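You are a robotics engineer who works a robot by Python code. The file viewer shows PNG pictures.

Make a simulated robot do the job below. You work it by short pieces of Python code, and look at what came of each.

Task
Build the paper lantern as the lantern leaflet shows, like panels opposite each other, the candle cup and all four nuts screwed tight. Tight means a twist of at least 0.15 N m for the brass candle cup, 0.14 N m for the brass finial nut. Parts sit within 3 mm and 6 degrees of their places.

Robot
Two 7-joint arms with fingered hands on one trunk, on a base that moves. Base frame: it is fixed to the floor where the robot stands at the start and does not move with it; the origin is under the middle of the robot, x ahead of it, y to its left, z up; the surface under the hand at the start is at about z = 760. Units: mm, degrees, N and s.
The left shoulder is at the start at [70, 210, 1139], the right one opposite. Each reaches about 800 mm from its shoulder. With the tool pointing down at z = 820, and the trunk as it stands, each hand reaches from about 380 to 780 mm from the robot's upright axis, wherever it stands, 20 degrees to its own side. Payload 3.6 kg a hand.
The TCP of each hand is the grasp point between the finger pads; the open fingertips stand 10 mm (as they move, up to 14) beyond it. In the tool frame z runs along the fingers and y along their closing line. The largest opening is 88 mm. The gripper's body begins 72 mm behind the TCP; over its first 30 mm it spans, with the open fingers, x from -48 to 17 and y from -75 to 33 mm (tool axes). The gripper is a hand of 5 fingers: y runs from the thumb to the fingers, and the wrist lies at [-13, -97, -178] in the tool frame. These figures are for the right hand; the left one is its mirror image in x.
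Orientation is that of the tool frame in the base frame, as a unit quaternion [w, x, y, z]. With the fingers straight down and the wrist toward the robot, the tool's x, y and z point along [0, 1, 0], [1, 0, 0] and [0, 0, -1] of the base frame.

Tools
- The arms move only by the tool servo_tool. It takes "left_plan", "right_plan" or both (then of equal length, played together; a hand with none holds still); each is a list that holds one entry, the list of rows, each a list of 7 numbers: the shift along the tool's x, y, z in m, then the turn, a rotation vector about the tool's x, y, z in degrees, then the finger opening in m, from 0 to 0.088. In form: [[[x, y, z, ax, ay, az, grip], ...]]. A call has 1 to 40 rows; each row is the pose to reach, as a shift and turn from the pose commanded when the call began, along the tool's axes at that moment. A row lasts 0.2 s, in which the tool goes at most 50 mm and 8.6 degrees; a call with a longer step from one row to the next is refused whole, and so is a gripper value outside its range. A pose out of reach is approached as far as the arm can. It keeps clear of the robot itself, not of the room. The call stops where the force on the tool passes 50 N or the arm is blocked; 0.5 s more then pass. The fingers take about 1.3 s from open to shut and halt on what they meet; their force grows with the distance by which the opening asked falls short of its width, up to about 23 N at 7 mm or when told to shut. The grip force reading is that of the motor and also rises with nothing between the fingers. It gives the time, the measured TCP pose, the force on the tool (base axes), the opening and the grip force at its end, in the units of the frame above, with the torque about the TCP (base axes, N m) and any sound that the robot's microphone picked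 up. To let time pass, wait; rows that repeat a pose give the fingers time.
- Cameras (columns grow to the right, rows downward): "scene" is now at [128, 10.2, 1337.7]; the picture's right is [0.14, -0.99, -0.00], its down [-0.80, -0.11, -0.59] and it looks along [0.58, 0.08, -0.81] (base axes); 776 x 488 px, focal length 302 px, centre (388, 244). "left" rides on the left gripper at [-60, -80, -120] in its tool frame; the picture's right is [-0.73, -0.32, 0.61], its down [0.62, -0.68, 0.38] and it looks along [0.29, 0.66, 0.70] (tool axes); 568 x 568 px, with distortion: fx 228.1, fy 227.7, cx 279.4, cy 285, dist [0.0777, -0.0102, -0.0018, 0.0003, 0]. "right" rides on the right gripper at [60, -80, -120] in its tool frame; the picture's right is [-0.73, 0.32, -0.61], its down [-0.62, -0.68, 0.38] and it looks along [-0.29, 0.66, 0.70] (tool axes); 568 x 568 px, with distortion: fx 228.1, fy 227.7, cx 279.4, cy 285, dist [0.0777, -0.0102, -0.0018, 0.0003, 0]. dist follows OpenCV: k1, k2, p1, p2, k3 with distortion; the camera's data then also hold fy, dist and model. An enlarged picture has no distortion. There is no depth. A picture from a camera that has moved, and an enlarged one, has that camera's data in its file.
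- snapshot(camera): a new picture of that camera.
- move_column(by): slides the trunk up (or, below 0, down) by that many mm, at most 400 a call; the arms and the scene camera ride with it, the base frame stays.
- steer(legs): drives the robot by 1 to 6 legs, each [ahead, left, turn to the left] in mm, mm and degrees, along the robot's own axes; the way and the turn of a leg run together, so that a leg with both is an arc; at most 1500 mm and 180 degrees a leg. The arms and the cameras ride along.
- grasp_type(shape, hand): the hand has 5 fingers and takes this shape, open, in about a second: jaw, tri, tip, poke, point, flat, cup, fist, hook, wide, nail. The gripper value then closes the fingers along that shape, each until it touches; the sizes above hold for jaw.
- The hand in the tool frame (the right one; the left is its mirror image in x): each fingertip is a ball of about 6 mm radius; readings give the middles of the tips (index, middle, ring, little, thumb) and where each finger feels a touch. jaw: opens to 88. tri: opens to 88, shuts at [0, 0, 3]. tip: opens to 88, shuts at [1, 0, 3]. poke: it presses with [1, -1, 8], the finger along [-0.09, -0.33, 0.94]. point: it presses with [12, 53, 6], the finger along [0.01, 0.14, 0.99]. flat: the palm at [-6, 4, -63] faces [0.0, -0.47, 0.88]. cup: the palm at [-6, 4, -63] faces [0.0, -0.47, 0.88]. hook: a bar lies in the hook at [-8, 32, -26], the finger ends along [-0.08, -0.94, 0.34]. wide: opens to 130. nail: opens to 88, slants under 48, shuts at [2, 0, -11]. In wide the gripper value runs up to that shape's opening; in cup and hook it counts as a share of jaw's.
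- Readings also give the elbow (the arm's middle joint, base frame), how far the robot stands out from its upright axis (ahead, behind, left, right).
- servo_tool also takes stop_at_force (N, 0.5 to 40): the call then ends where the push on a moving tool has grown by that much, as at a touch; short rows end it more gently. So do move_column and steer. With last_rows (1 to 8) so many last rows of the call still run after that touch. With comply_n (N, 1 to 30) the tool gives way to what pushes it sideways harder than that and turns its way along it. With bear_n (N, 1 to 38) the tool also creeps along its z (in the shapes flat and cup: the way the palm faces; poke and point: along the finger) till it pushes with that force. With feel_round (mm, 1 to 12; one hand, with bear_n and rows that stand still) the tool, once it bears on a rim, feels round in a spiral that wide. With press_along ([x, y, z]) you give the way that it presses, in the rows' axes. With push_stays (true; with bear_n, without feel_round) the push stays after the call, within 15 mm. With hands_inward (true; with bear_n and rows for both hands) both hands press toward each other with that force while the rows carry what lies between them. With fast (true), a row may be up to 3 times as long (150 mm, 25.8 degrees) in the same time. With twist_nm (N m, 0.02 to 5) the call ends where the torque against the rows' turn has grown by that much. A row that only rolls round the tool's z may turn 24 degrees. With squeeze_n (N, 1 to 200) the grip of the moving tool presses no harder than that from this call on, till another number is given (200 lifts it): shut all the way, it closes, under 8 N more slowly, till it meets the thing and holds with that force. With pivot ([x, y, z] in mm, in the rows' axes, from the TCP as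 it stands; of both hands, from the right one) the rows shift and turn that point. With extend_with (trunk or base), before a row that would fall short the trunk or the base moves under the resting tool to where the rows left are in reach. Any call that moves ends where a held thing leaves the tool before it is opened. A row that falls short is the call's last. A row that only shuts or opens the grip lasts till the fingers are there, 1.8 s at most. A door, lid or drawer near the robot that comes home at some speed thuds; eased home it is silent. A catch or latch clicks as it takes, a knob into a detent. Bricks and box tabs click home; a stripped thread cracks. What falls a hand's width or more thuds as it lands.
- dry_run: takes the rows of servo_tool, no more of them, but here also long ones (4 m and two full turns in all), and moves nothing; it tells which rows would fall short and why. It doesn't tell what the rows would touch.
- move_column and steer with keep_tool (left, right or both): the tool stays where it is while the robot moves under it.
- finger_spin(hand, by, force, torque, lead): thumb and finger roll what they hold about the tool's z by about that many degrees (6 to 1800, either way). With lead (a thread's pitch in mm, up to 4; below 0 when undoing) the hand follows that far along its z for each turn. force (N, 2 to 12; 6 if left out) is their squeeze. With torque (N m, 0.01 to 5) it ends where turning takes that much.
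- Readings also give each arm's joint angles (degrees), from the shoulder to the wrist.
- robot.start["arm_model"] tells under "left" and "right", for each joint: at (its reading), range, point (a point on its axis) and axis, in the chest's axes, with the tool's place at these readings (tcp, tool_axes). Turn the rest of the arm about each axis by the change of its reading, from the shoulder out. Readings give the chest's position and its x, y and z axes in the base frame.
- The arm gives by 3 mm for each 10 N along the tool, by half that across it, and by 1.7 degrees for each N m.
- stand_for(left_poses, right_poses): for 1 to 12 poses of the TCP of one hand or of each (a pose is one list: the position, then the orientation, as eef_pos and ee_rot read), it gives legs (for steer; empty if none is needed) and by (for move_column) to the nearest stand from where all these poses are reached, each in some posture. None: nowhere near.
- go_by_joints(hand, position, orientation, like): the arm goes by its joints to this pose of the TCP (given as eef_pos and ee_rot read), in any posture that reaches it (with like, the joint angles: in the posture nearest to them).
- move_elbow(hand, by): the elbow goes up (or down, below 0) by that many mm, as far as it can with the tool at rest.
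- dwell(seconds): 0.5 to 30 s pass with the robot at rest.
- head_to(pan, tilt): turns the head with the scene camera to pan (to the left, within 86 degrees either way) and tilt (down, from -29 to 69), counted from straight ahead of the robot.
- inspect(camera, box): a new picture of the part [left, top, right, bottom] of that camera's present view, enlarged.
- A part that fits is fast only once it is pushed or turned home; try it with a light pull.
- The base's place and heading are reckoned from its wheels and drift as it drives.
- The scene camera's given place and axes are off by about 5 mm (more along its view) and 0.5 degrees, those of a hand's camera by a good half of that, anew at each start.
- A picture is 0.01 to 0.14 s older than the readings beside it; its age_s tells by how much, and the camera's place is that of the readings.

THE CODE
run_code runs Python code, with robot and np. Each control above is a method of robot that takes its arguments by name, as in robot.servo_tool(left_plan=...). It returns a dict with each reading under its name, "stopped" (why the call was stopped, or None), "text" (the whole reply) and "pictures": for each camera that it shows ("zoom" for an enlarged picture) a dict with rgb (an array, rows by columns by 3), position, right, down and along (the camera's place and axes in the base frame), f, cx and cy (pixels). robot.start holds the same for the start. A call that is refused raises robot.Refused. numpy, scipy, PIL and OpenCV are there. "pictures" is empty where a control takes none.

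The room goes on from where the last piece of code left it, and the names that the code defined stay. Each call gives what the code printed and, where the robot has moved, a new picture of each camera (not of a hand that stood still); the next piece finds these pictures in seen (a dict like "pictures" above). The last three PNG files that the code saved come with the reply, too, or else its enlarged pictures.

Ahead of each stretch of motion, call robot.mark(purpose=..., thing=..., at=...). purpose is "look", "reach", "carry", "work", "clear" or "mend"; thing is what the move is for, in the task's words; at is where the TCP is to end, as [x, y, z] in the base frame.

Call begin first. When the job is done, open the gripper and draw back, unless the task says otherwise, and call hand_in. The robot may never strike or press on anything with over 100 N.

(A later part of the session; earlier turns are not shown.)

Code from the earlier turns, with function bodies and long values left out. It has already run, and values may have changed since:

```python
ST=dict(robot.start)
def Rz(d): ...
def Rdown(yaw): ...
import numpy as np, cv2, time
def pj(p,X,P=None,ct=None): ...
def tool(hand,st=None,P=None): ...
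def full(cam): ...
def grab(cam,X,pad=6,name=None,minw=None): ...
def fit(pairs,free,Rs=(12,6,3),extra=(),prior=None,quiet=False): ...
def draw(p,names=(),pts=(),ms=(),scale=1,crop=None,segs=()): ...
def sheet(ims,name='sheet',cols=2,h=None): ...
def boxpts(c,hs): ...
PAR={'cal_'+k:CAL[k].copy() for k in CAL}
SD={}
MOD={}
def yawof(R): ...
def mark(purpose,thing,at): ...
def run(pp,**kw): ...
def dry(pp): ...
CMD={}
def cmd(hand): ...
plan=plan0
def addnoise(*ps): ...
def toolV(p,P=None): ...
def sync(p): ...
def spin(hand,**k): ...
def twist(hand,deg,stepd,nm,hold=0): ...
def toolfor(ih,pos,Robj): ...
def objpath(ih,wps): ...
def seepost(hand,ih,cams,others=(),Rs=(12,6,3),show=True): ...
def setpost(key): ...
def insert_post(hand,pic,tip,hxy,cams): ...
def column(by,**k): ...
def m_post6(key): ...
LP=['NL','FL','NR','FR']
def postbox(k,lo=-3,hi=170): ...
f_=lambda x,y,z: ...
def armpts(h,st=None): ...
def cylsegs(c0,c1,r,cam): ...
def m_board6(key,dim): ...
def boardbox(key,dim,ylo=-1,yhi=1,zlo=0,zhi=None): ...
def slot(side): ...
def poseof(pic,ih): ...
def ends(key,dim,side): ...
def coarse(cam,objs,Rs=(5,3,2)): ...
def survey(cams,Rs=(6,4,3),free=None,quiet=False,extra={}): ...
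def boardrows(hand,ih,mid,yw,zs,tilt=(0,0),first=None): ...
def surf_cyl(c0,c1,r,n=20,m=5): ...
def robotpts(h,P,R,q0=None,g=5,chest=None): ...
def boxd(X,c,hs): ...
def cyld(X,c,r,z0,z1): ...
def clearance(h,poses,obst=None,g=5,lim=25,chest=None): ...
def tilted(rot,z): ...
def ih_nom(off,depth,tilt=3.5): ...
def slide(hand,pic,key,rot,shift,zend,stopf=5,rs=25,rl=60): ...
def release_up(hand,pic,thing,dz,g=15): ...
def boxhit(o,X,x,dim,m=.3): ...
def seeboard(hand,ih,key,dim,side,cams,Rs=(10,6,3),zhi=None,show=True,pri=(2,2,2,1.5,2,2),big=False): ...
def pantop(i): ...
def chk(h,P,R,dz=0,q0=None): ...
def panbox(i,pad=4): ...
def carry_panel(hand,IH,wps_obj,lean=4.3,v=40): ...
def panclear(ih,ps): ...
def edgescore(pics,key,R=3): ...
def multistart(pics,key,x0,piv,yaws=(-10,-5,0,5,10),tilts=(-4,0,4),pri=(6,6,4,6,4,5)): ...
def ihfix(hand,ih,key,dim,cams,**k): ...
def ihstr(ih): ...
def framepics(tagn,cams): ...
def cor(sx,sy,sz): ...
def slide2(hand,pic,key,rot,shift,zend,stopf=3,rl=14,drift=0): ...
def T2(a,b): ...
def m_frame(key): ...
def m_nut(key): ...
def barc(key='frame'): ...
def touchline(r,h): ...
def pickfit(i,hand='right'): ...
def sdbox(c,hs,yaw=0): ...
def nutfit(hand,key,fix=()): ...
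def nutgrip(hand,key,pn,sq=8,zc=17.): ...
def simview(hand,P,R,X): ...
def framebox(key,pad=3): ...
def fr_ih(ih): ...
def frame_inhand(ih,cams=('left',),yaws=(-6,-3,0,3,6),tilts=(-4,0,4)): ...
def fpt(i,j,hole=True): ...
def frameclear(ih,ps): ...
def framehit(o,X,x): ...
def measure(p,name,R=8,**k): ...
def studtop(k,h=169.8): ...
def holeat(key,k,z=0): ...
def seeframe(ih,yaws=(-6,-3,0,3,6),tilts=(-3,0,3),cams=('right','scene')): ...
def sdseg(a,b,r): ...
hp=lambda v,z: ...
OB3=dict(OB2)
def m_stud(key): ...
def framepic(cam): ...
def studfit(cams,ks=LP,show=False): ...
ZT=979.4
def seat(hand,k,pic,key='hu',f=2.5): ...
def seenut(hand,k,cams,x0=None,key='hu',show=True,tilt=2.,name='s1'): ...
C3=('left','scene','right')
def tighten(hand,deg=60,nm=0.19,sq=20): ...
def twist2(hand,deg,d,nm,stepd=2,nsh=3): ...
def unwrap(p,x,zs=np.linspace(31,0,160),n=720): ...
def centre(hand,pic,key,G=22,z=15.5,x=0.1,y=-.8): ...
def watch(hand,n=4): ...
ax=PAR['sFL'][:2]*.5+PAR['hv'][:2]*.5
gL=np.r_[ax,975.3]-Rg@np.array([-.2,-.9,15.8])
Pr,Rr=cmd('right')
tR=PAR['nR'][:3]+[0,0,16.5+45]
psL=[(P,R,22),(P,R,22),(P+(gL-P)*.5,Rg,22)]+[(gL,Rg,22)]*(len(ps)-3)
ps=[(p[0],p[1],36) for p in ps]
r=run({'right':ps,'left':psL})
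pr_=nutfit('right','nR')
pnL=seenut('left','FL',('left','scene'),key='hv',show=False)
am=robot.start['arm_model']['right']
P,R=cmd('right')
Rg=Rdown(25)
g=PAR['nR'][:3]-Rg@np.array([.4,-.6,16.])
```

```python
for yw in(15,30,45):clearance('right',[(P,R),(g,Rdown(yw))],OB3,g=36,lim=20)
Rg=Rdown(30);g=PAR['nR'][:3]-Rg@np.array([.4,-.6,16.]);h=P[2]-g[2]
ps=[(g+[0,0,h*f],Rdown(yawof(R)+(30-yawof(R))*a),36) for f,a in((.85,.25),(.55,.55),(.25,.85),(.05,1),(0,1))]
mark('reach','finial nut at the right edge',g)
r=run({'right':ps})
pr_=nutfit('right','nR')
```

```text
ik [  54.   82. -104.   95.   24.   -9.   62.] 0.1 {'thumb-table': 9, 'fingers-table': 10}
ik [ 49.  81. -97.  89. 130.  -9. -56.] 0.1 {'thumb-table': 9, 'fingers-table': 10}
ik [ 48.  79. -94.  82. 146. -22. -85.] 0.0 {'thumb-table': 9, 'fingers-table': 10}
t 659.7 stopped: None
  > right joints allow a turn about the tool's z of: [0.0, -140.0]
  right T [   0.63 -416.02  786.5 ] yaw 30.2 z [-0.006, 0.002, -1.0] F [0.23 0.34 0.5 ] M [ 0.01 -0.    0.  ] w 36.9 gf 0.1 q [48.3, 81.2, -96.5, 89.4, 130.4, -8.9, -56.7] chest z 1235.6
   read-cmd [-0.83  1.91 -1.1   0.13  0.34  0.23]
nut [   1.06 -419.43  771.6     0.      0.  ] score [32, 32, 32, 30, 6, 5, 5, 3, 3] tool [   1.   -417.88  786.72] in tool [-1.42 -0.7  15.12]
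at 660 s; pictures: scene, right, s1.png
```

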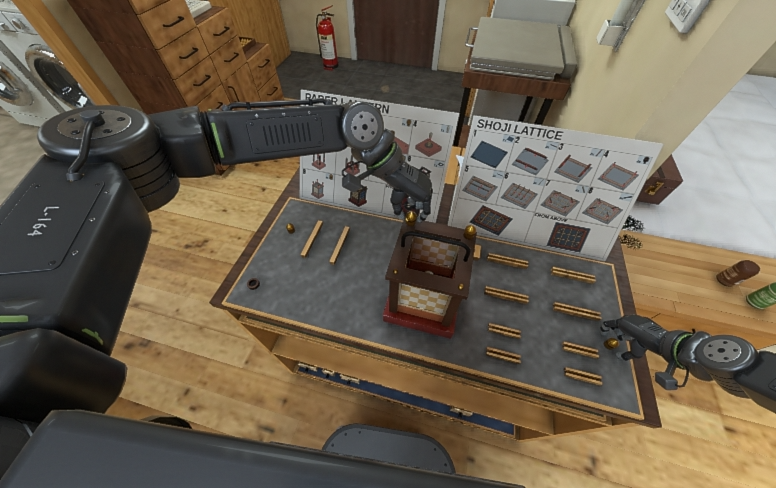

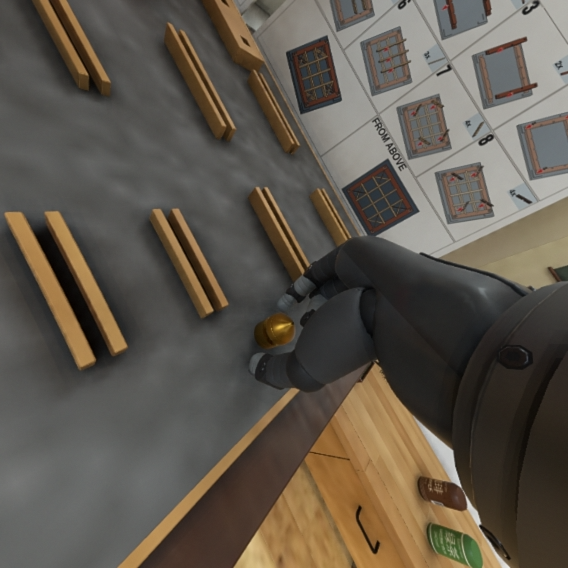

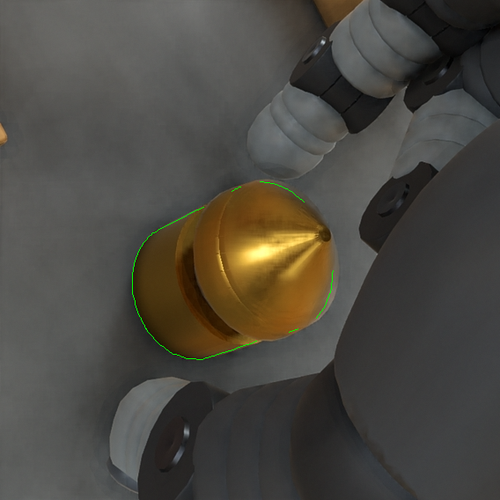

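```python
sync(pr_);P,R=cmd('right');Rg=Rdown(yawof(R));g=PAR['nR'][:3]-Rg@np.array([.2,-.7,15.8])
r=run({'right':[(g,Rg,34),(g,Rg,28)]+[(g,Rg,0)]*3},squeeze_n=8);print(ST['right_fingertips'])
PAR['sNR']=np.r_[holeat('hf','NR',20)[:2]+[.2,-.3],ZT];PAR['sNL']=np.r_[holeat('hf','NL',20)[:2]+[.9,.25],ZT]
Rn=Rdown(105);tn=PAR['sNR']+[0,0,14]-Rn@np.array([.5,-.7,15.8])
ps=plan('right',[(g+[0,0,35],33,0),([-25,-310,910],62,0),([-52,-150,1018],95,0),(tn+[0,0,6],105,0),(tn,105,0)],v=32,w=7.5)
print(len(ps),[(p[0].round().tolist(),round(yawof(p[1]))) for p in ps])
d_=dry({'right':ps});clearance('right',[(p[0],p[1]) for p in ps]+[(tn-[0,0,23],Rdown(y)) for y in(105,90,75)],OB3,g=15,lim=30)
```

```text
visual-cmd [-0.46  0.05 -0.88] [0.13 0.21 0.27]
t 662.0 stopped: None
  > left_mean force: [-0.19, 0.11, 0.07]
  > right_mean force: [0.1, 0.06, 0.09]
  > right_touch: [[0.0, 10.0, 3.8], -, -, -, [0.9, -9.8, 2.0]]
  > right joints allow a turn about the tool's z of: [0.0, -140.0]
  right T [   1.25 -416.66  786.3 ] yaw 30.2 z [-0.003, 0.003, -1.0] F [ 1.13 -0.4   0.  ] M [ 0.02 -0.03 -0.03] w 15.9 gf 8.6 q [47.6, 81.1, -95.7, 88.9, 131.3, -9.3, -57.8] chest z 1235.6
   read-cmd [-0.52  2.58 -1.1   0.15  0.18 -0.03]
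[[-0.6, 13.7, 3.4], [-7.7, -3.0, -46.5], [-21.2, -6.1, -51.2], [-30.1, -7.5, -56.1], [-0.1, -14.2, 1.4]]
17 [([2.0, -419.0, 797.0], 31), ([1.0, -414.0, 823.0], 34), ([-4.0, -394.0, 843.0], 40), ([-10.0, -371.0, 861.0], 46), ([-16.0, -348.0, 880.0], 52), ([-21.0, -325.0, 898.0], 58), ([-26.0, -301.0, 916.0], 64), ([-31.0, -276.0, 933.0], 69), ([-35.0, -251.0, 950.0], 74), ([-39.0, -226.0, 966.0], 79), ([-43.0, -202.0, 983.0], 84), ([-47.0, -177.0, 1000.0], 89), ([-51.0, -151.0, 1014.0], 95), ([-54.0, -122.0, 1017.0], 98), ([-57.0, -92.0, 1016.0], 101), ([-59.0, -67.0, 1013.0], 105), ([-59.0, -61.0, 1009.0], 105)]
dry: every row is in reach
right fingertips at the last pose, as now bent (base frame): [[410.0, -68.0, 1006.0], [425.0, -77.0, 1055.0], [438.0, -71.0, 1060.0], [446.0, -67.0, 1065.0], [426.0, -90.0, 1007.0]]
ik [ 76.  57. -90. 130.  72. -49.   8.] 0.0 {'fingers-bar': 2, 'fingers-frame': 8, 'thumb-NR': 8, 'thumb-frame': 10, 'fingers-NR': 10, 'fingers-legR': 17, 'thumb-table': 19, 'fingers-table': 19, 'fingers-body': 21, 'thumb-body': 26}
at 662 s; pictures: scene, right
```

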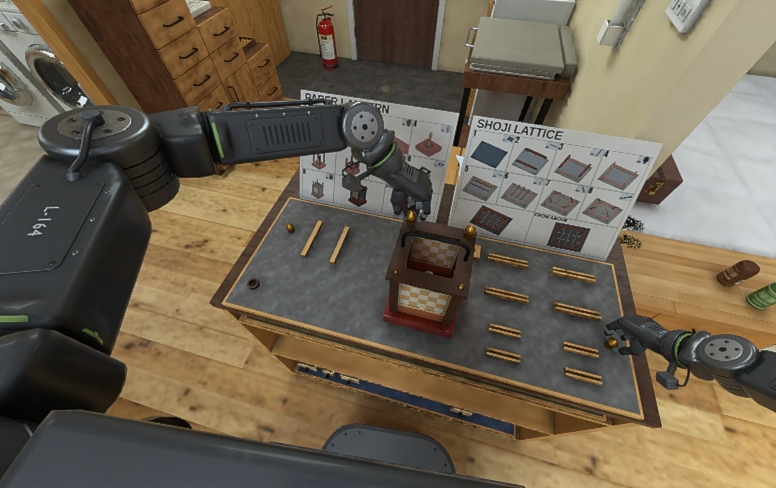

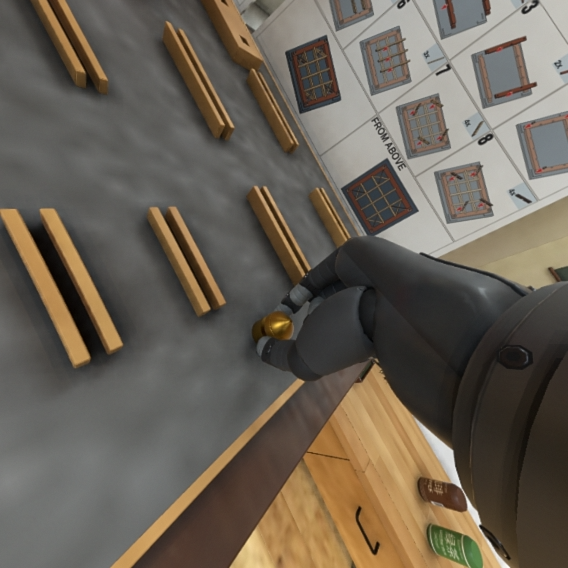

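```python
Rn=Rdown(112);tn=PAR['sNR']+[0,0,14]-Rn@np.array([.5,-.7,15.8])
ps=plan('right',[(g+[0,0,35],33,0),([-25,-310,910],65,0),([-52,-150,1018],102,0),(tn+[0,0,6],112,0),(tn,112,0)],v=32,w=7.5)
mark('carry','finial nut to the near right stud',tn)
r=run({'right':ps})
if not r['stopped']:
    PAR['fFR']=PAR['hu'].copy();MOD['fFR']=m_nut('fFR')
    P_,R_=tool('right');PAR['hu']=np.r_[P_+R_@np.array([.5,-.7,15.8]),0,0]
    pnR=seenut('right','NR',C3,key='hu',show=False)
    x0=PAR['sNR'].copy();fit([(pnR[c_],'sNR') for c_ in pnR],{'sNR':[0,1]},Rs=(10,6,3),quiet=True);print(x0,PAR['sNR'],SD['sNR'],'nut-stud',PAR['hu'][:3]-PAR['sNR'])
    sheet([draw(pnR[c_],['hu','sNR']) for c_ in pnR],'s1',cols=3,h=420)
```

```text
t 666.1 stopped: None
  > right_touch: [[0.0, 9.5, 2.8], -, -, -, [0.7, -9.7, 1.6]]
  > right joints allow a turn about the tool's z of: [210.0, -140.0]
  right T [ -58.46  -58.5  1009.2 ] yaw 111.8 z [0.004, -0.002, -1.0] F [-0.48 -0.15  0.5 ] M [-0.02  0.03  0.03] w 15.8 gf 8.1 q [81.0, 51.3, -89.1, 118.0, 107.1, -59.0, -45.4] chest z 1240.4
   read-cmd [ 0.82  2.19  0.   -0.11 -0.23 -0.2 ]
hf [ -1.04  -3.09 959.73  -0.33   0.21  -0.05] noise [[0.23, -1.0, -0.36, 0.03, -0.01, 0.05], [0.05, 0.48, 0.67, 0.05, -0.02, -0.05], [-0.68, -0.23, 0.1, 0.08, -0.02, -0.04]]
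nut [-59.67 -60.2  993.72  -0.39  -1.94] +- [0.04 0.07 0.04 0.3  0.25] tool [ -59.9  -58.4 1008.7] in tool [ 0.6 -1.7 14.9] nut-stud [-0.26  1.13 14.32] gap 22.66
[-59.41 -61.34 979.4 ] [-59.75 -62.05 979.4 ] [0.04 0.06 0.  ] nut-stud [ 0.07  1.85 14.32]
at 666 s; pictures: scene, right, s1.png
```

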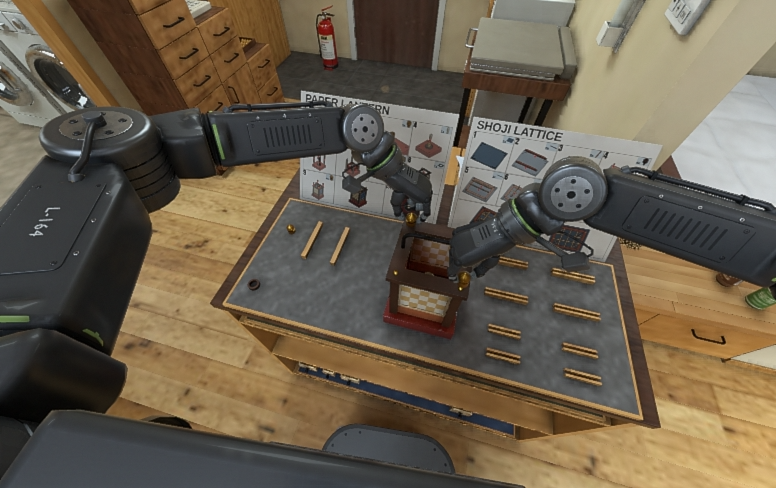

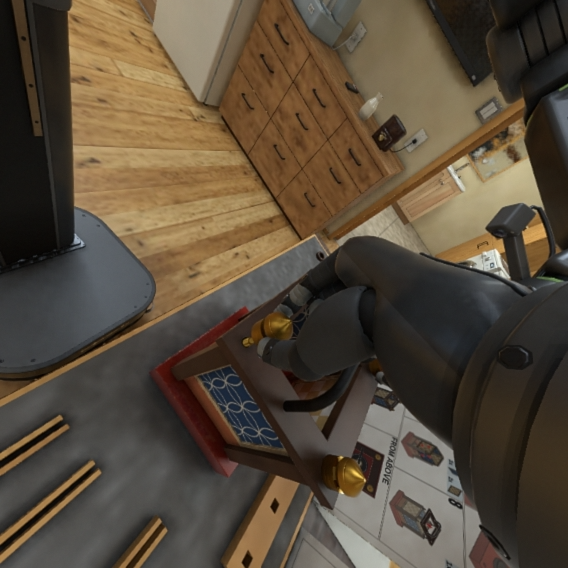

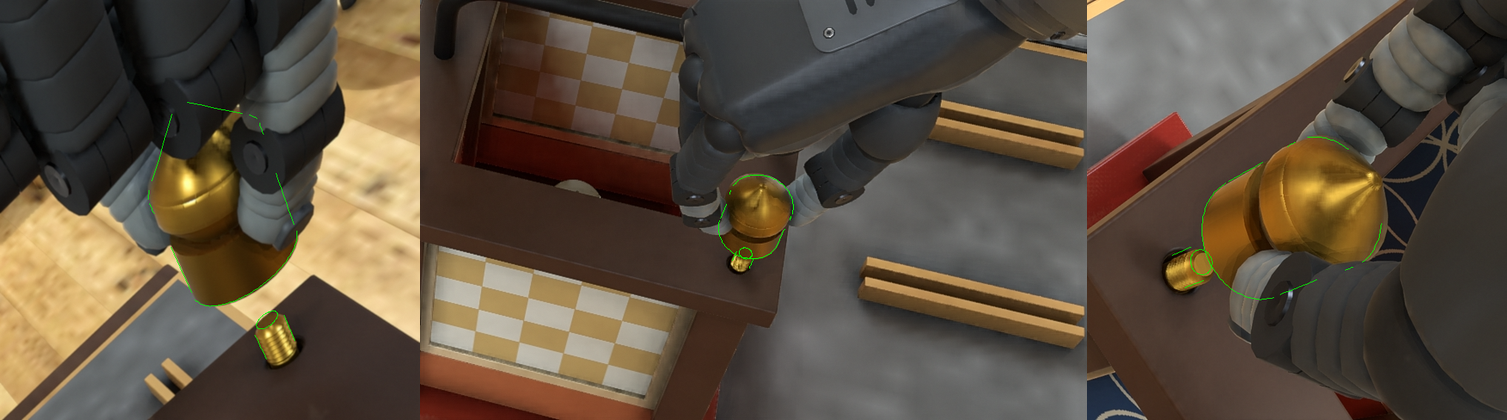

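```python
mark('carry','finial nut onto the near right stud',toolV(pnR['right'])[0]+PAR['sNR']-PAR['hu'][:3]-[0,0,4])
r=seat('right','NR',pnR['right'],key='hu')
pnR=seenut('right','NR',C3,np.r_[PAR['sNR']-[0,0,4],0,0],key='hu',show=False)
pw=grab('left',boxpts([-30,-50,1010],[45,40,45]))
sheet([draw(pnR[c_],['hu']) for c_ in pnR]+[draw(pw,[])],'s1',cols=2,h=450)
```

```text
visual-cmd [-0.58  2.3  -0.53] [ 0.08 -0.27 -0.1 ]
t 668.9 stopped: stopped in row 11 (right hand): the force on the tool changed by as much as was asked; the commanded pose now lies on the row's line, as far along as the tool got
  > right_touch: [[-0.2, 9.2, 3.0], -, -, -, [1.1, -9.5, 0.1]]
  > right joints allow a turn about the tool's z of: [200.0, -140.0]
  > stopped in row 11 (right hand): the force on the tool changed by as much as was asked; the commanded pose now lies on the row's line, as far along as the tool got
  right T [-59.56 -59.49 990.3 ] yaw 111.8 z [0.004, -0.002, -1.0] F [ 0.64  0.3  -0.6 ] M [0.03 0.02 0.02] w 15.9 gf 7.9 q [78.7, 51.3, -89.8, 117.4, 105.3, -57.5, -46.5] chest z 1240.4
went down 18.90000000000009 tip at 14.316008940939923
hf [ -0.97  -2.74 959.73  -0.37   0.21  -0.05] noise [[0.13, -0.91, -0.13, -0.02, -0.0, 0.01], [0.24, 0.34, 0.9, 0.04, -0.03, -0.05], [-1.66, -0.21, 0.96, 0.07, -0.01, -0.04]]
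nut [-59.91 -61.64 975.44  -2.11  -1.01] +- [0.05 0.09 0.05 0.38 0.29] tool [-59.7 -59.1 989.7] in tool [ 1.2 -2.3 14.2] nut-stud [-0.2   0.03 -3.96] gap 4.38
at 669 s; pictures: scene, right, s1.png
```

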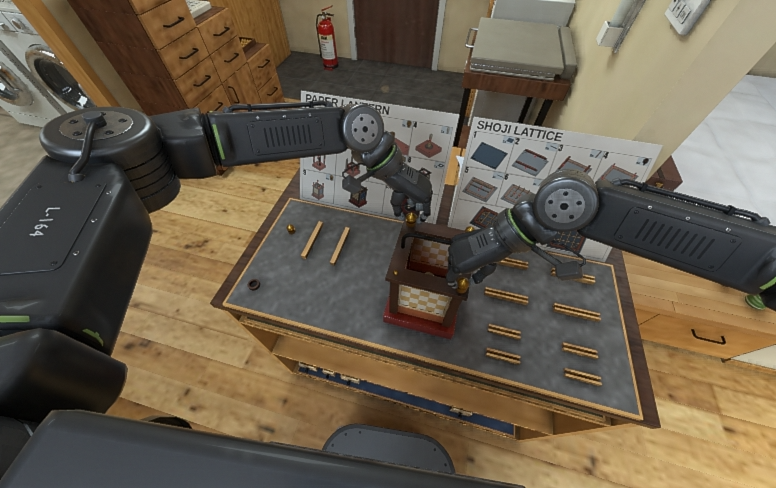

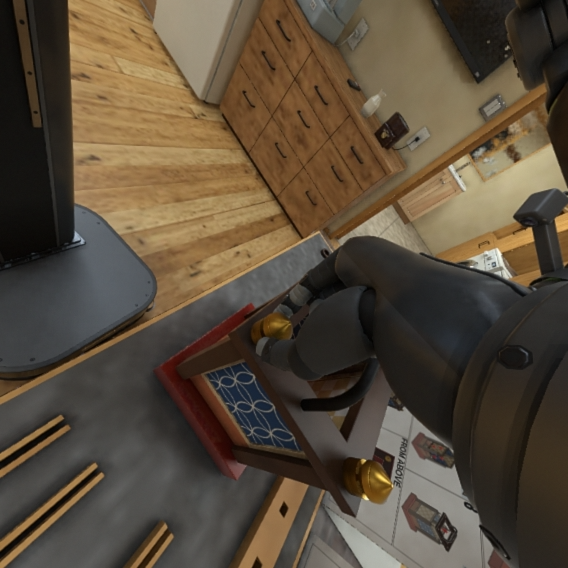

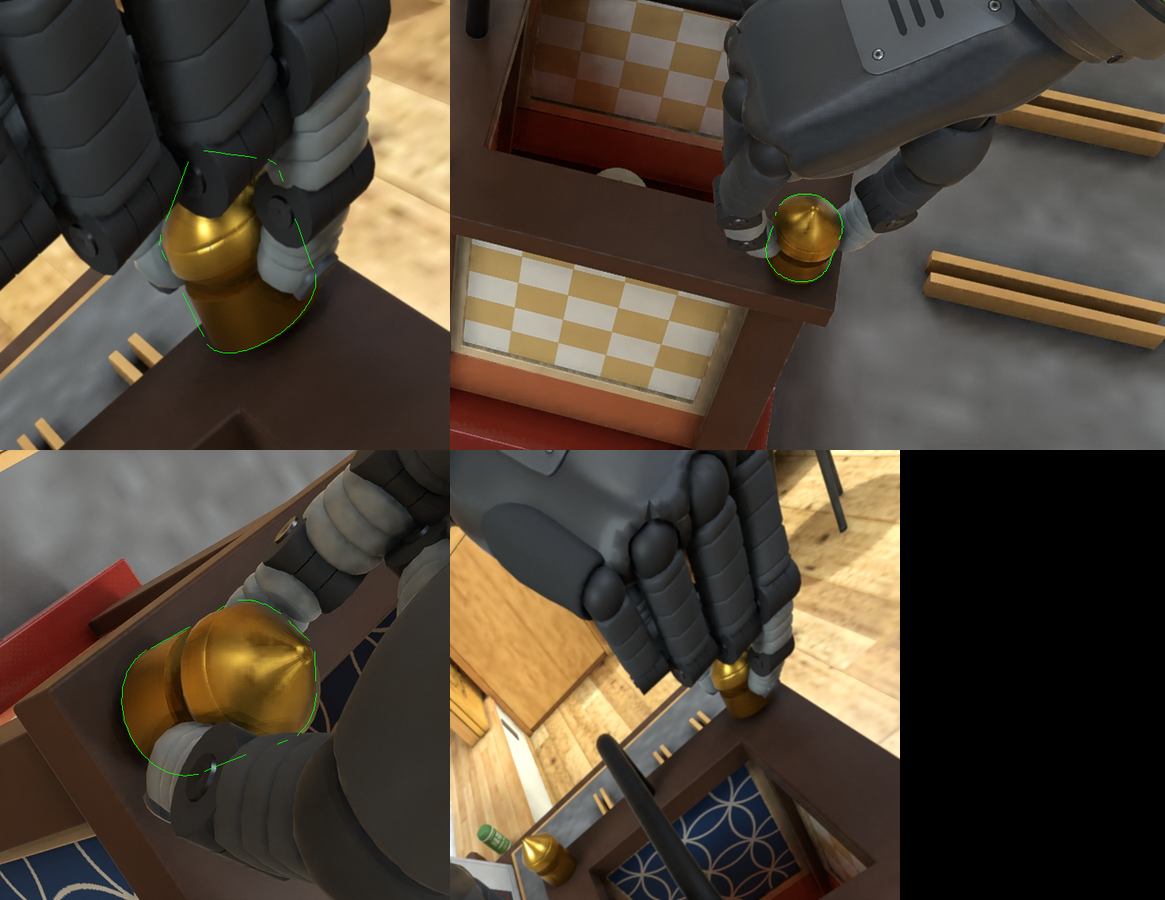

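```python
pnL=seenut('left','FL',('left','scene'),key='hv',show=False)
Pv,Rv=toolV(pnL['left']);e=Rv.T@(PAR['hv'][:3]-Pv)
if abs(e[0]+.1)<1.2 and abs(e[1]+.8)<1.5:
    mark('work','far left finial nut',Pv-[0,0,4])
    r=spin('left',by=1160,lead=1.25,force=6,torque=0.05)
    print([l for l in r['text'].split('\n') if any(w in l for w in('roll','stroke','stop','sound','heard'))])
    pnL=seenut('left','FL',('left','scene'),PAR['hv']-[0,0,3.8,0,0],key='hv',show=False)
sheet([draw(pnL[c_],['hv']) for c_ in pnL],'s1',cols=2,h=450)
```

```text
hf [ -0.99  -2.65 959.73  -0.34   0.21  -0.05] noise [[0.15, -0.9, -0.19, -0.03, 0.0, 0.0], [0.06, 0.41, 0.87, 0.05, -0.03, -0.07]]
nut [ 56.87  54.52 975.51  -0.28   0.25] +- [0.08 0.11 0.19 0.63 0.51] tool [ 56.9  54.6 991.4] in tool [-0.1 -0.  15.9] nut-stud [-1.18 -1.   -3.89] gap 4.45
t 730.2 stopped: None
  > left_mean force: [0.22, -0.21, 0.61]
  > right_mean force: [0.17, 0.1, 1.22]
  > right_touch: [[1.1, 10.1, 2.5], -, -, -, [0.0, -9.3, 0.9]]
  > fingers rolled: 1120.0
  > strokes: 30
  left T [ 55.08  55.5  987.2 ] yaw -85.2 z [0.003, -0.006, -1.0] F [-0.59  0.74 -1.1 ] M [-0.01 -0.02  0.  ] w 17.9 gf 0.1 q [86.7, 29.2, -98.5, 85.5, 114.6, -51.0, -47.3] chest z 1240.4
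[[-7.4, 15.8, 3.5], [7.1, -2.9, -42.3], [21.4, -5.7, -48.4], [29.9, -6.7, -55.1], [7.9, -16.2, 2.1]]
['fingers rolled: 1120.0', 'strokes: 30']
hf [ -0.71  -2.61 959.73  -0.67   0.21  -0.05] noise [[-0.45, -0.14, 0.38, -0.03, -0.04, -0.03], [-0.14, 1.09, 0.96, 0.09, -0.01, -0.1]]
nut [ 58.6   54.05 972.82  -0.76   1.07] +- [0.09 0.11 0.2  0.4  0.37] tool [ 56.8  54.7 987.7] in tool [ 1.7  0.7 14.9] nut-stud [-0.06 -1.17 -6.58] gap 1.76
at 730 s; pictures: scene, left, s1.png
```

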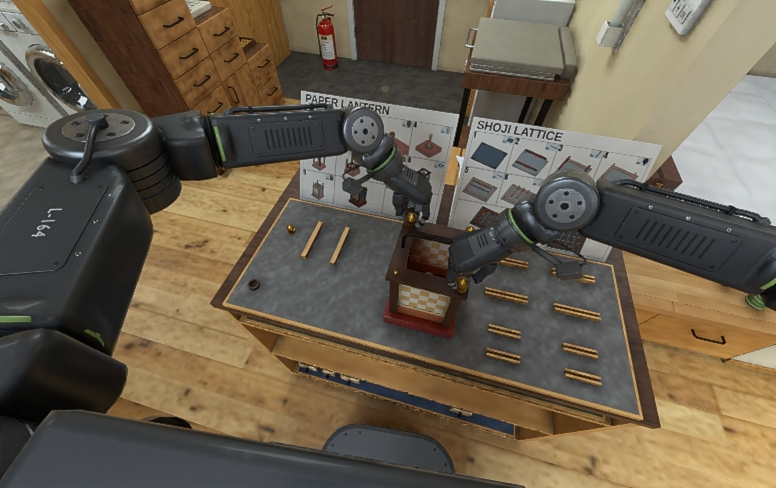

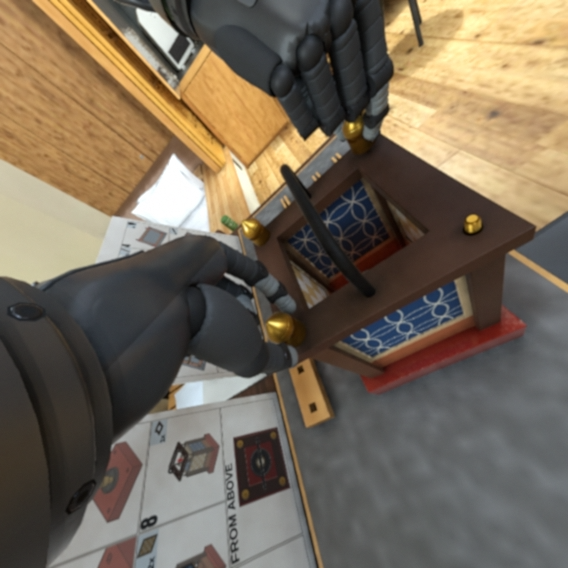

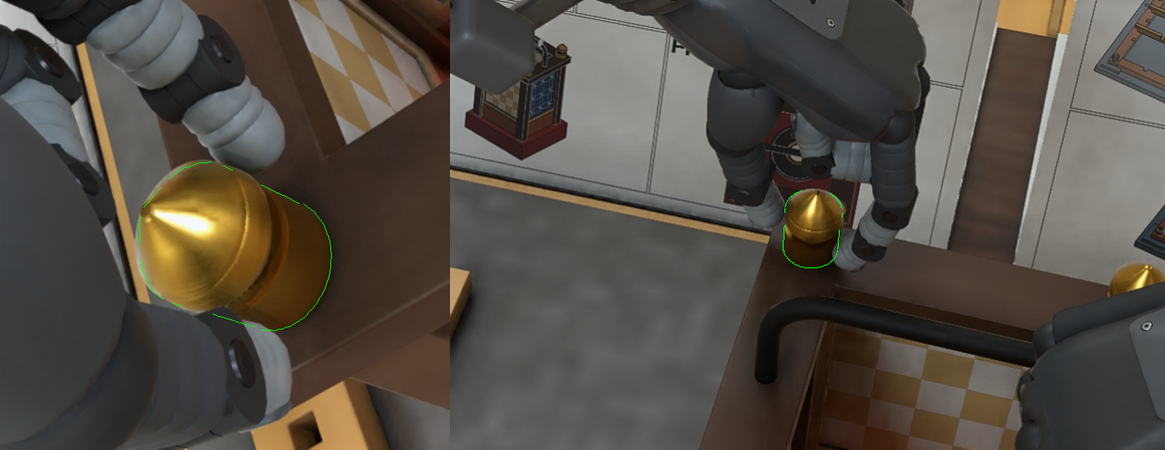

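```python
def lanternfit(cams=C3,nuts=(),show=True):
    pf={c_:framepic(c_) for c_ in cams};pb={c_:grab(c_,boxpts([0,-3,800],[80,80,12])) for c_ in cams}
    pn={}
    for c_ in cams:
        F=full(c_);H_,W_=F['rgb'].shape[:2]
        for key in nuts:
            uv=pj(F,PAR[key][None,:3]+[0,0,15])[0]
            if 15<uv[0]<W_-15 and 15<uv[1]<H_-15:pn[c_,key]=grab(c_,boxpts(PAR[key][:3]+[0,0,15],[12,12,17]),pad=6)
    nk=addnoise(*pf.values(),*pb.values(),*pn.values())
    fr={a:None for a in nk};pr={a:(np.zeros(6),[1.5,1.5,1.5,.15,.15,.15]) for a in nk}
    fr['hf']=None;pr['hf']=(PAR['hf'].copy(),[2,2,2,1,1,1])
    ms=fit([(pf[c_],'hf') for c_ in pf]+[(pb[c_],'base') for c_ in pb],fr,Rs=(10,6,3),prior=pr)
    print('corner tops',{k:round(holeat('hf',k,PAR['fdim'][1])[2],2) for k in LP})
    return pf,pb,pn
hf0=PAR['hf'].copy()
pf,pb,pn=lanternfit(nuts=('hv','hu','fFR'))
for key in('hv','hu','fFR'):
    x0=PAR[key].copy();prs=[(p,key) for (c_,k),p in pn.items() if k==key and (c_,k) not in[('right','hv')]]
    fit(prs,{key:None},Rs=(12,6,3),prior={key:(x0,[3,3,3,1,1])},quiet=True);print(key,PAR[key].round(2),SD[key])
sheet([draw(pf[c_],['hf']) for c_ in pf]+[draw(p,[k]) for (c_,k),p in pn.items() if (c_,k) not in[('right','hv')]][:9],'s1',cols=4,h=330)
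```

```text
fit med 0.16 px
  n_left_183 [-0.71 -0.45  0.1  -0.19 -0.02 -0.09] +- [0.41 0.51 0.4  0.08 0.08 0.07]
  n_scene_183 [ 0.17  0.32  1.09  0.03 -0.04 -0.08] +- [0.91 0.93 0.61 0.08 0.08 0.07]
  n_right_183 [-0.61 -0.33  1.34  0.08 -0.19 -0.07] +- [0.5  0.52 0.38 0.09 0.08 0.07]
  hf [ -0.61  -2.66 959.75  -0.67   0.2    0.15] +- [0.21 0.19 0.37 0.07 0.14 0.11]
corner tops {'NL': np.float64(971.43), 'FL': np.float64(971.12), 'NR': np.float64(971.04), 'FR': np.float64(970.72)}
hv [ 58.87  54.12 972.64  -0.05   1.52] [0.09 0.11 0.19 0.37 0.36]
hu [-60.31 -60.77 975.22  -1.54  -0.4 ] [0.04 0.07 0.04 0.3  0.25]
fFR [ 57.53 -61.97 971.14  -0.05   0.98] [0.07 0.06 0.04 0.25 0.25]
at 730 s; pictures: s1.png
```

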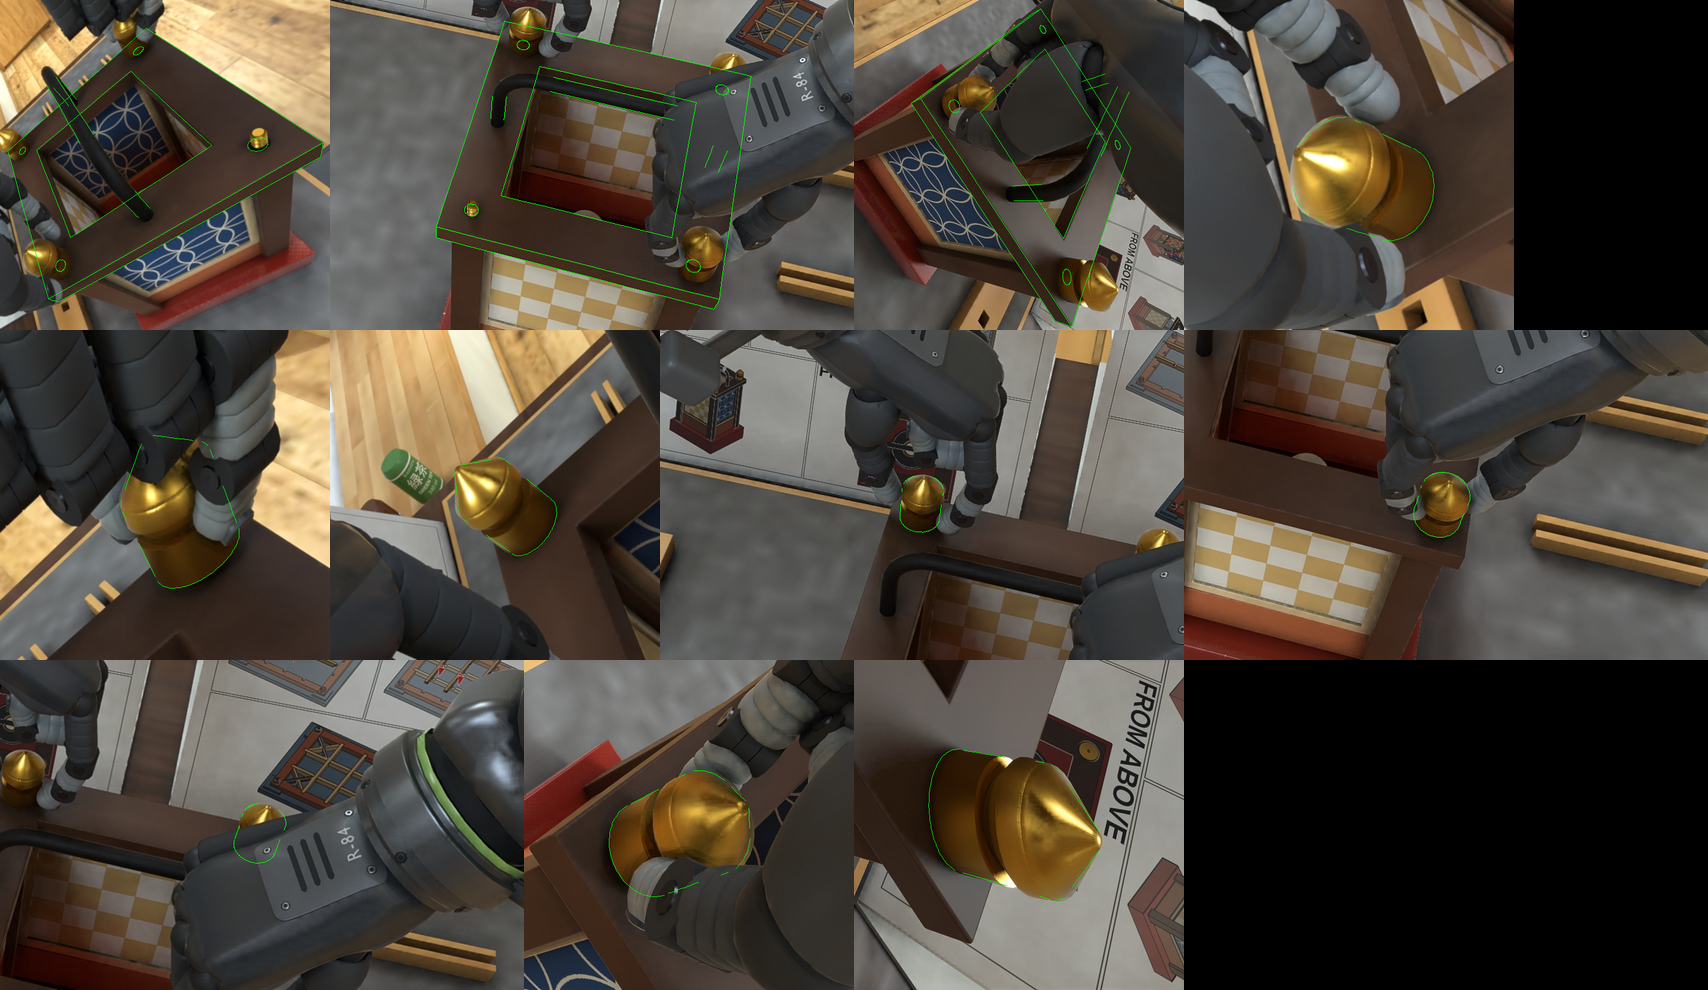

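```python
PAR['hf'][2]=959.73;PAR['hf'][4:]=[.2,.05]
r=spin('left',by=400,lead=1.25,force=6,torque=0.05)
print([l for l in r['text'].split('\n') if any(w in l for w in('roll','stroke','stop','sound','heard'))])
pnL=seenut('left','FL',('left','scene'),PAR['hv']-[0,0,1.2,0,0],key='hv',show=False)
sheet([draw(pnL[c_],['hv']) for c_ in pnL],'s1',cols=2,h=450)
```

```text
t 758.8 stopped: None
  > left_mean force: [-0.29, -0.29, 0.02]
  > right_mean force: [0.21, 0.03, -0.28]
  > right_touch: [[0.6, 11.0, 2.9], -, -, -, [-0.7, -8.7, -0.8]]
  > fingers rolled: 398.0
  > strokes: 13
  left T [ 56.26  56.14 987.9 ] yaw -85.2 z [0.003, -0.006, -1.0] F [0.01 0.63 0.1 ] M [-0.02 -0.03  0.02] w 20.4 gf 0.0 q [86.6, 29.1, -98.5, 85.5, 114.6, -51.0, -47.4] chest z 1240.4
[[-1.4, 19.1, 3.6], [6.7, -1.4, -40.5], [21.2, -5.5, -45.5], [30.0, -6.2, -51.2], [1.0, -16.0, 2.9]]
['fingers rolled: 398.0', 'strokes: 13']
hf [ -0.78  -2.7  959.73  -0.42   0.2    0.05] noise [[-0.05, -0.64, 0.14, -0.01, 0.02, -0.02], [-0.16, 0.44, 0.76, 0.04, -0.01, -0.09]]
nut [ 58.35  54.65 971.77  -0.21   1.78] +- [0.09 0.11 0.19 0.37 0.41] tool [ 57.   54.7 987. ] in tool [ 1.3  0.1 15.3] nut-stud [ 0.12 -0.8  -7.63] gap 0.71
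at 759 s; pictures: scene, s1.png
```

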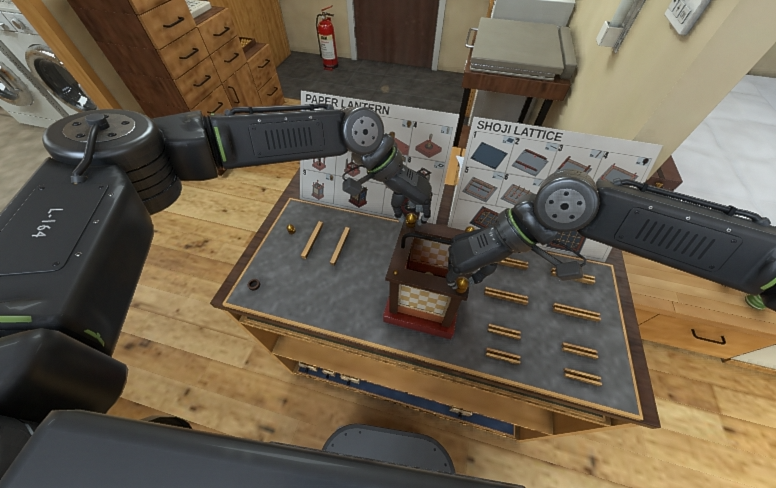

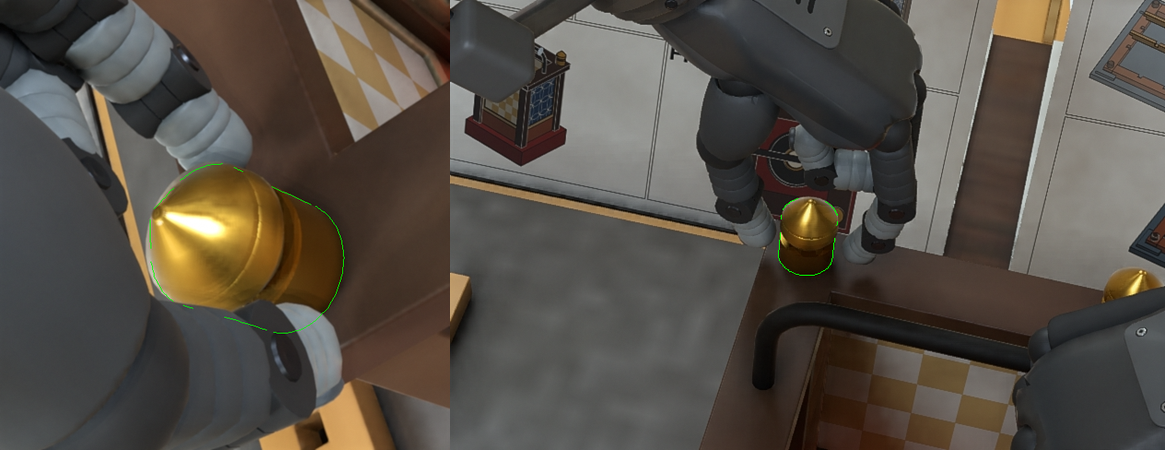

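```python
r=spin('left',by=140,lead=1.0,force=6,torque=0.05)
print([l for l in r['text'].split('\n') if any(w in l for w in('roll','stroke','stop','sound','heard'))])
pnL=seenut('left','FL',('left','scene'),PAR['hv']-[0,0,.2,0,0],key='hv',show=False)
sheet([draw(pnL[c_],['hv']) for c_ in pnL],'s1',cols=2,h=450)
```

```text
t 775.5 stopped: None
  > left_mean force: [-0.02, -0.56, 0.15]
  > right_mean force: [0.05, 0.14, -1.26]
  > right_touch: [[0.7, 11.1, 2.1], -, -, -, [1.1, -9.0, -0.1]]
  > fingers rolled: 140.0
  > strokes: 7
  left T [ 56.26  56.14 988.  ] yaw -85.2 z [0.003, -0.006, -1.0] F [-0.12  0.26  0.4 ] M [ 0.01 -0.03  0.01] w 21.2 gf 0.1 q [86.6, 29.1, -98.5, 85.5, 114.6, -51.0, -47.4] chest z 1240.4
[[0.3, 18.5, 4.3], [6.8, -2.4, -39.0], [21.2, -5.5, -45.5], [30.0, -6.2, -51.2], [-0.3, -16.9, 3.1]]
['fingers rolled: 140.0', 'strokes: 7']
hf [ -1.24  -2.96 959.73  -0.04   0.2    0.05] noise [[-0.17, -0.69, 0.02, -0.02, 0.03, -0.01], [-0.18, 0.29, 0.52, 0.03, -0.02, -0.09]]
nut [ 57.46  55.19 971.49  -0.15   2.23] +- [0.08 0.11 0.19 0.4  0.35] tool [ 57.   54.8 987.2] in tool [ 0.4 -0.5 15.7] nut-stud [ 0.07 -0.4  -7.91] gap 0.43
at 776 s; pictures: scene, s1.png
```

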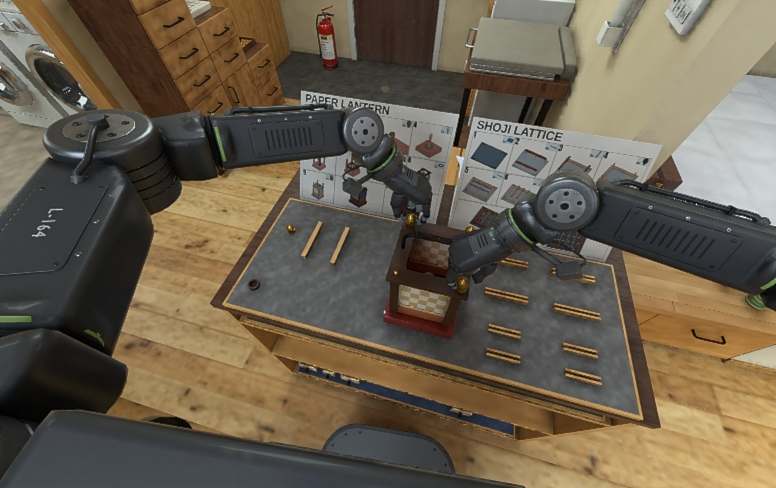

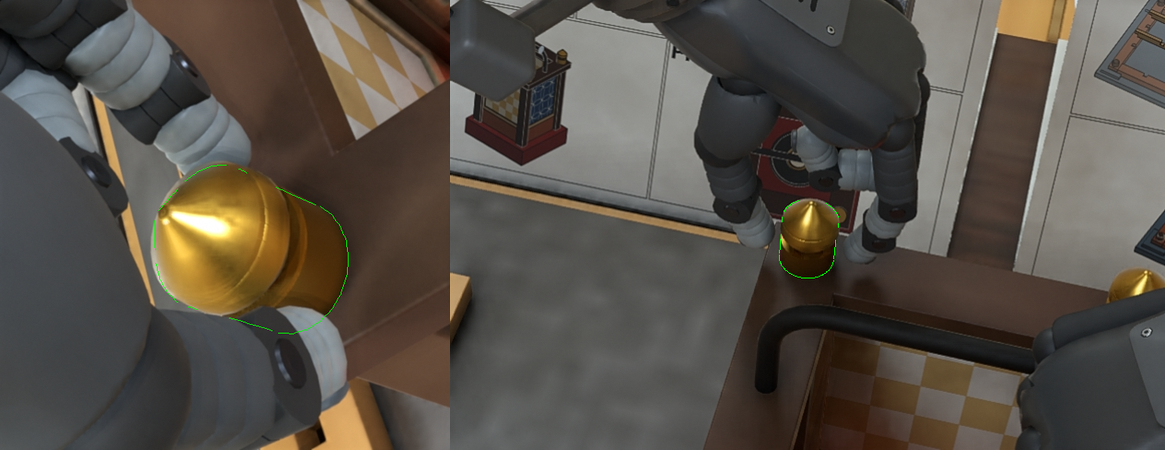

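```python
def tighten(hand,deg=30,nm=0.19,stepd=1.25):
    P,R=cmd(hand)
    r=run({hand:[(P,R,0)]*2},squeeze_n=200);print(ST[hand+'_fingertips'],ST[hand+'_moment'])
    r=twist(hand,deg,stepd,nm);print(ST[hand+'_fingertips'],'moment',ST[hand+'_moment'],[l for l in r['text'].split('\n') if any(w in l for w in('sound','heard','crack','click'))])
    watch(hand,2);return r
r=tighten('left')
```

```text
t 776.8 stopped: None
  > left_mean force: [-0.49, 0.15, 0.34]
  > left_touch: [[0.3, 9.6, 2.9], -, -, -, [0.1, -10.5, 0.7]]
  > right_mean force: [-0.05, -0.16, -1.35]
  > right_touch: [[1.2, 9.8, 3.4], -, -, -, [-0.4, -9.6, -0.3]]
  > left joints allow a turn about the tool's z of: [50.0, -30.0]
  left T [ 55.91  56.06 988.4 ] yaw -85.2 z [0.003, -0.008, -1.0] F [-1.49 -0.32  0.6 ] M [-0.1  -0.02 -0.02] w 15.6 gf 18.9 q [86.6, 29.2, -98.4, 85.5, 114.7, -50.9, -47.5] chest z 1240.4
   read-cmd [-0.35 -0.09  0.4  -0.11  0.01  0.02]
[[-1.0, 11.7, 2.1], [7.5, -3.2, -45.1], [20.8, -6.9, -50.0], [30.9, -7.5, -55.0], [0.0, -12.4, 1.3]] [-0.09, -0.05, -0.02]
t 782.6 stopped: None
  > left_touch: [[-0.7, 8.6, 3.1], -, -, -, [-0.2, -9.5, 0.2]]
  > right_touch: [[0.7, 11.2, 1.9], -, -, -, [0.6, -9.0, 0.0]]
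  > left joints allow a turn about the tool's z of: [20.0, -60.0]
  left T [ 56.71  56.52 986.9 ] yaw -114.7 z [-0.002, -0.01, -1.0] F [-1.99  1.56 -0.8 ] M [-0.16  0.06  0.09] w 14.0 gf 22.8 q [85.2, 20.2, -95.2, 68.6, 125.7, -73.2, -81.7] chest z 1234.5
   read-cmd [ 0.45  0.37 -1.1  -0.2   0.3   0.49]
turned 29.53211787964075
[[-1.5, 11.1, 2.1], [6.7, -1.7, -49.0], [20.1, -3.6, -55.9], [31.0, -3.9, -59.6], [-0.1, -11.5, 1.5]] moment [-0.17, 0.0, 0.09] []
783.1 w 14.0 gf 22.9 M [-0.14, 0.01, 0.09] F [-1.67, 1.23, 0.37] [-1.5, 11.1, 2.1] [-0.1, -11.5, 1.5] [[-0.9, 8.7, 3.1], None, None, None, [-0.2, -10.1, -0.3]]
783.6 w 13.9 gf 22.8 M [-0.16, 0.03, 0.1] F [-2.19, 1.14, 0.12] [-1.7, 10.9, 2.4] [-0.1, -11.5, 1.5] [[-1.2, 9.3, 2.6], None, None, None, [-0.1, -10.1, 0.1]]
at 784 s; pictures: scene, left
```

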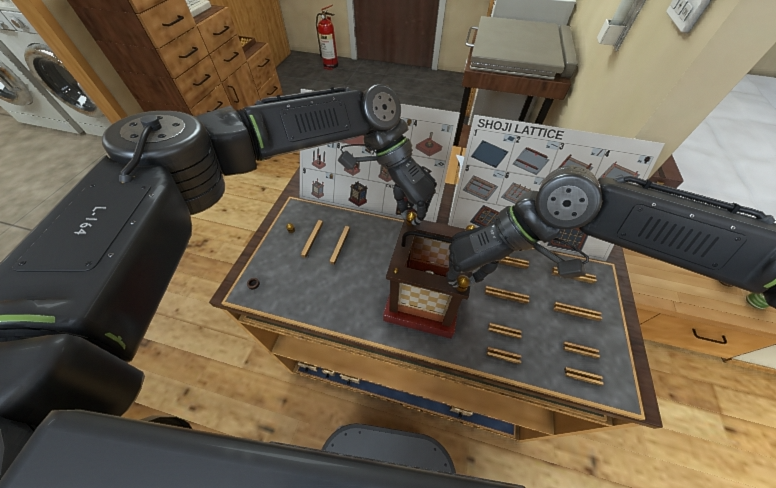

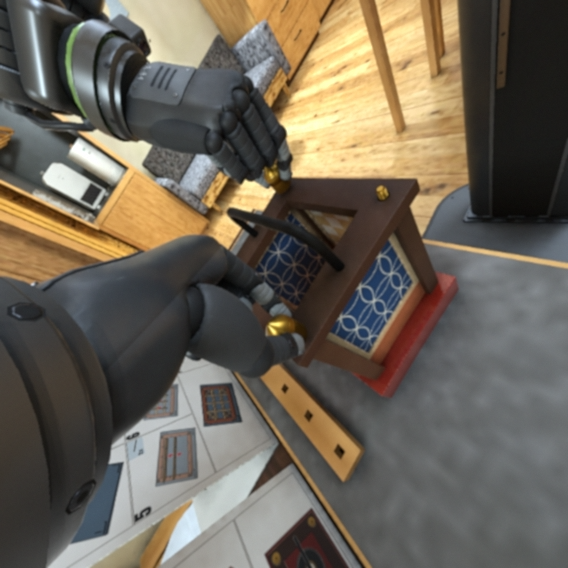

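```python
pnL=seenut('left','FL',('left','scene'),key='hv',show=False)
Pv,Rv=toolV(pnL['left']);e=Rv.T@(PAR['hv'][:3]-Pv)
F=np.array(ST['left_mean force']);print('force in tool',Rv.T@Rz(-19.41)@F)
sheet([draw(pnL[c_],['hv']) for c_ in pnL],'s1',cols=2,h=450)
if abs(e[0])<2:
    r=twist('left',14,1,0.10);print(ST['left_fingertips'],ST['left_moment']);watch('left',2)
```

```text
hf [ -0.9   -3.13 959.73  -0.3    0.2    0.05] noise [[0.92, 0.26, -0.19, -0.1, 0.02, -0.03], [-0.18, 1.01, 0.87, 0.09, -0.02, -0.11]]
nut [ 58.25  55.03 972.12   1.22   0.78] +- [0.06 0.15 0.17 0.41 0.31] tool [ 56.4  55.5 987.7] in tool [ 1.8 -0.6 15.6] nut-stud [ 0.25 -0.1  -7.28] gap 1.06
force in tool [-2.28 -0.93 -0.14]
t 787.0 stopped: None
  > left_touch: [[-0.3, 8.8, 2.7], -, -, -, [-0.6, -9.3, 0.2]]
  > right_touch: [[0.8, 10.2, 1.8], -, -, -, [0.4, -9.2, 0.2]]
  > left joints allow a turn about the tool's z of: [0.0, -80.0]
  left T [ 56.39  56.21 987.  ] yaw -129.0 z [0.003, -0.006, -1.0] F [-1.09  2.61  2.3 ] M [-0.16  0.1   0.12] w 14.0 gf 23.5 q [91.2, 13.8, -106.3, 60.5, 137.0, -79.4, -99.0] chest z 1230.4
   read-cmd [ 0.13  0.06 -1.    0.   -0.    0.2 ]
turned 14.29349456437788
[[-1.0, 11.3, 1.9], [6.7, -1.7, -49.0], [20.1, -3.6, -55.9], [31.0, -3.9, -59.6], [-2.7, -11.6, 1.2]] [-0.18, 0.04, 0.12]
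787.5 w 14.0 gf 23.0 M [-0.17, 0.01, 0.11] F [-2.46, 1.78, 2.23] [-1.0, 11.3, 1.9] [-2.7, -11.6, 1.2] [[-1.1, 8.8, 3.3], None, None, None, [-0.4, -9.8, -0.5]]
788.0 w 14.0 gf 22.6 M [-0.14, 0.05, 0.14] F [-2.1, 1.97, 1.76] [-1.0, 11.3, 1.9] [-2.7, -11.6, 1.2] [[-1.3, 9.3, 2.8], None, None, None, [-0.9, -9.6, -0.5]]
at 788 s; pictures: scene, left, s1.png
```

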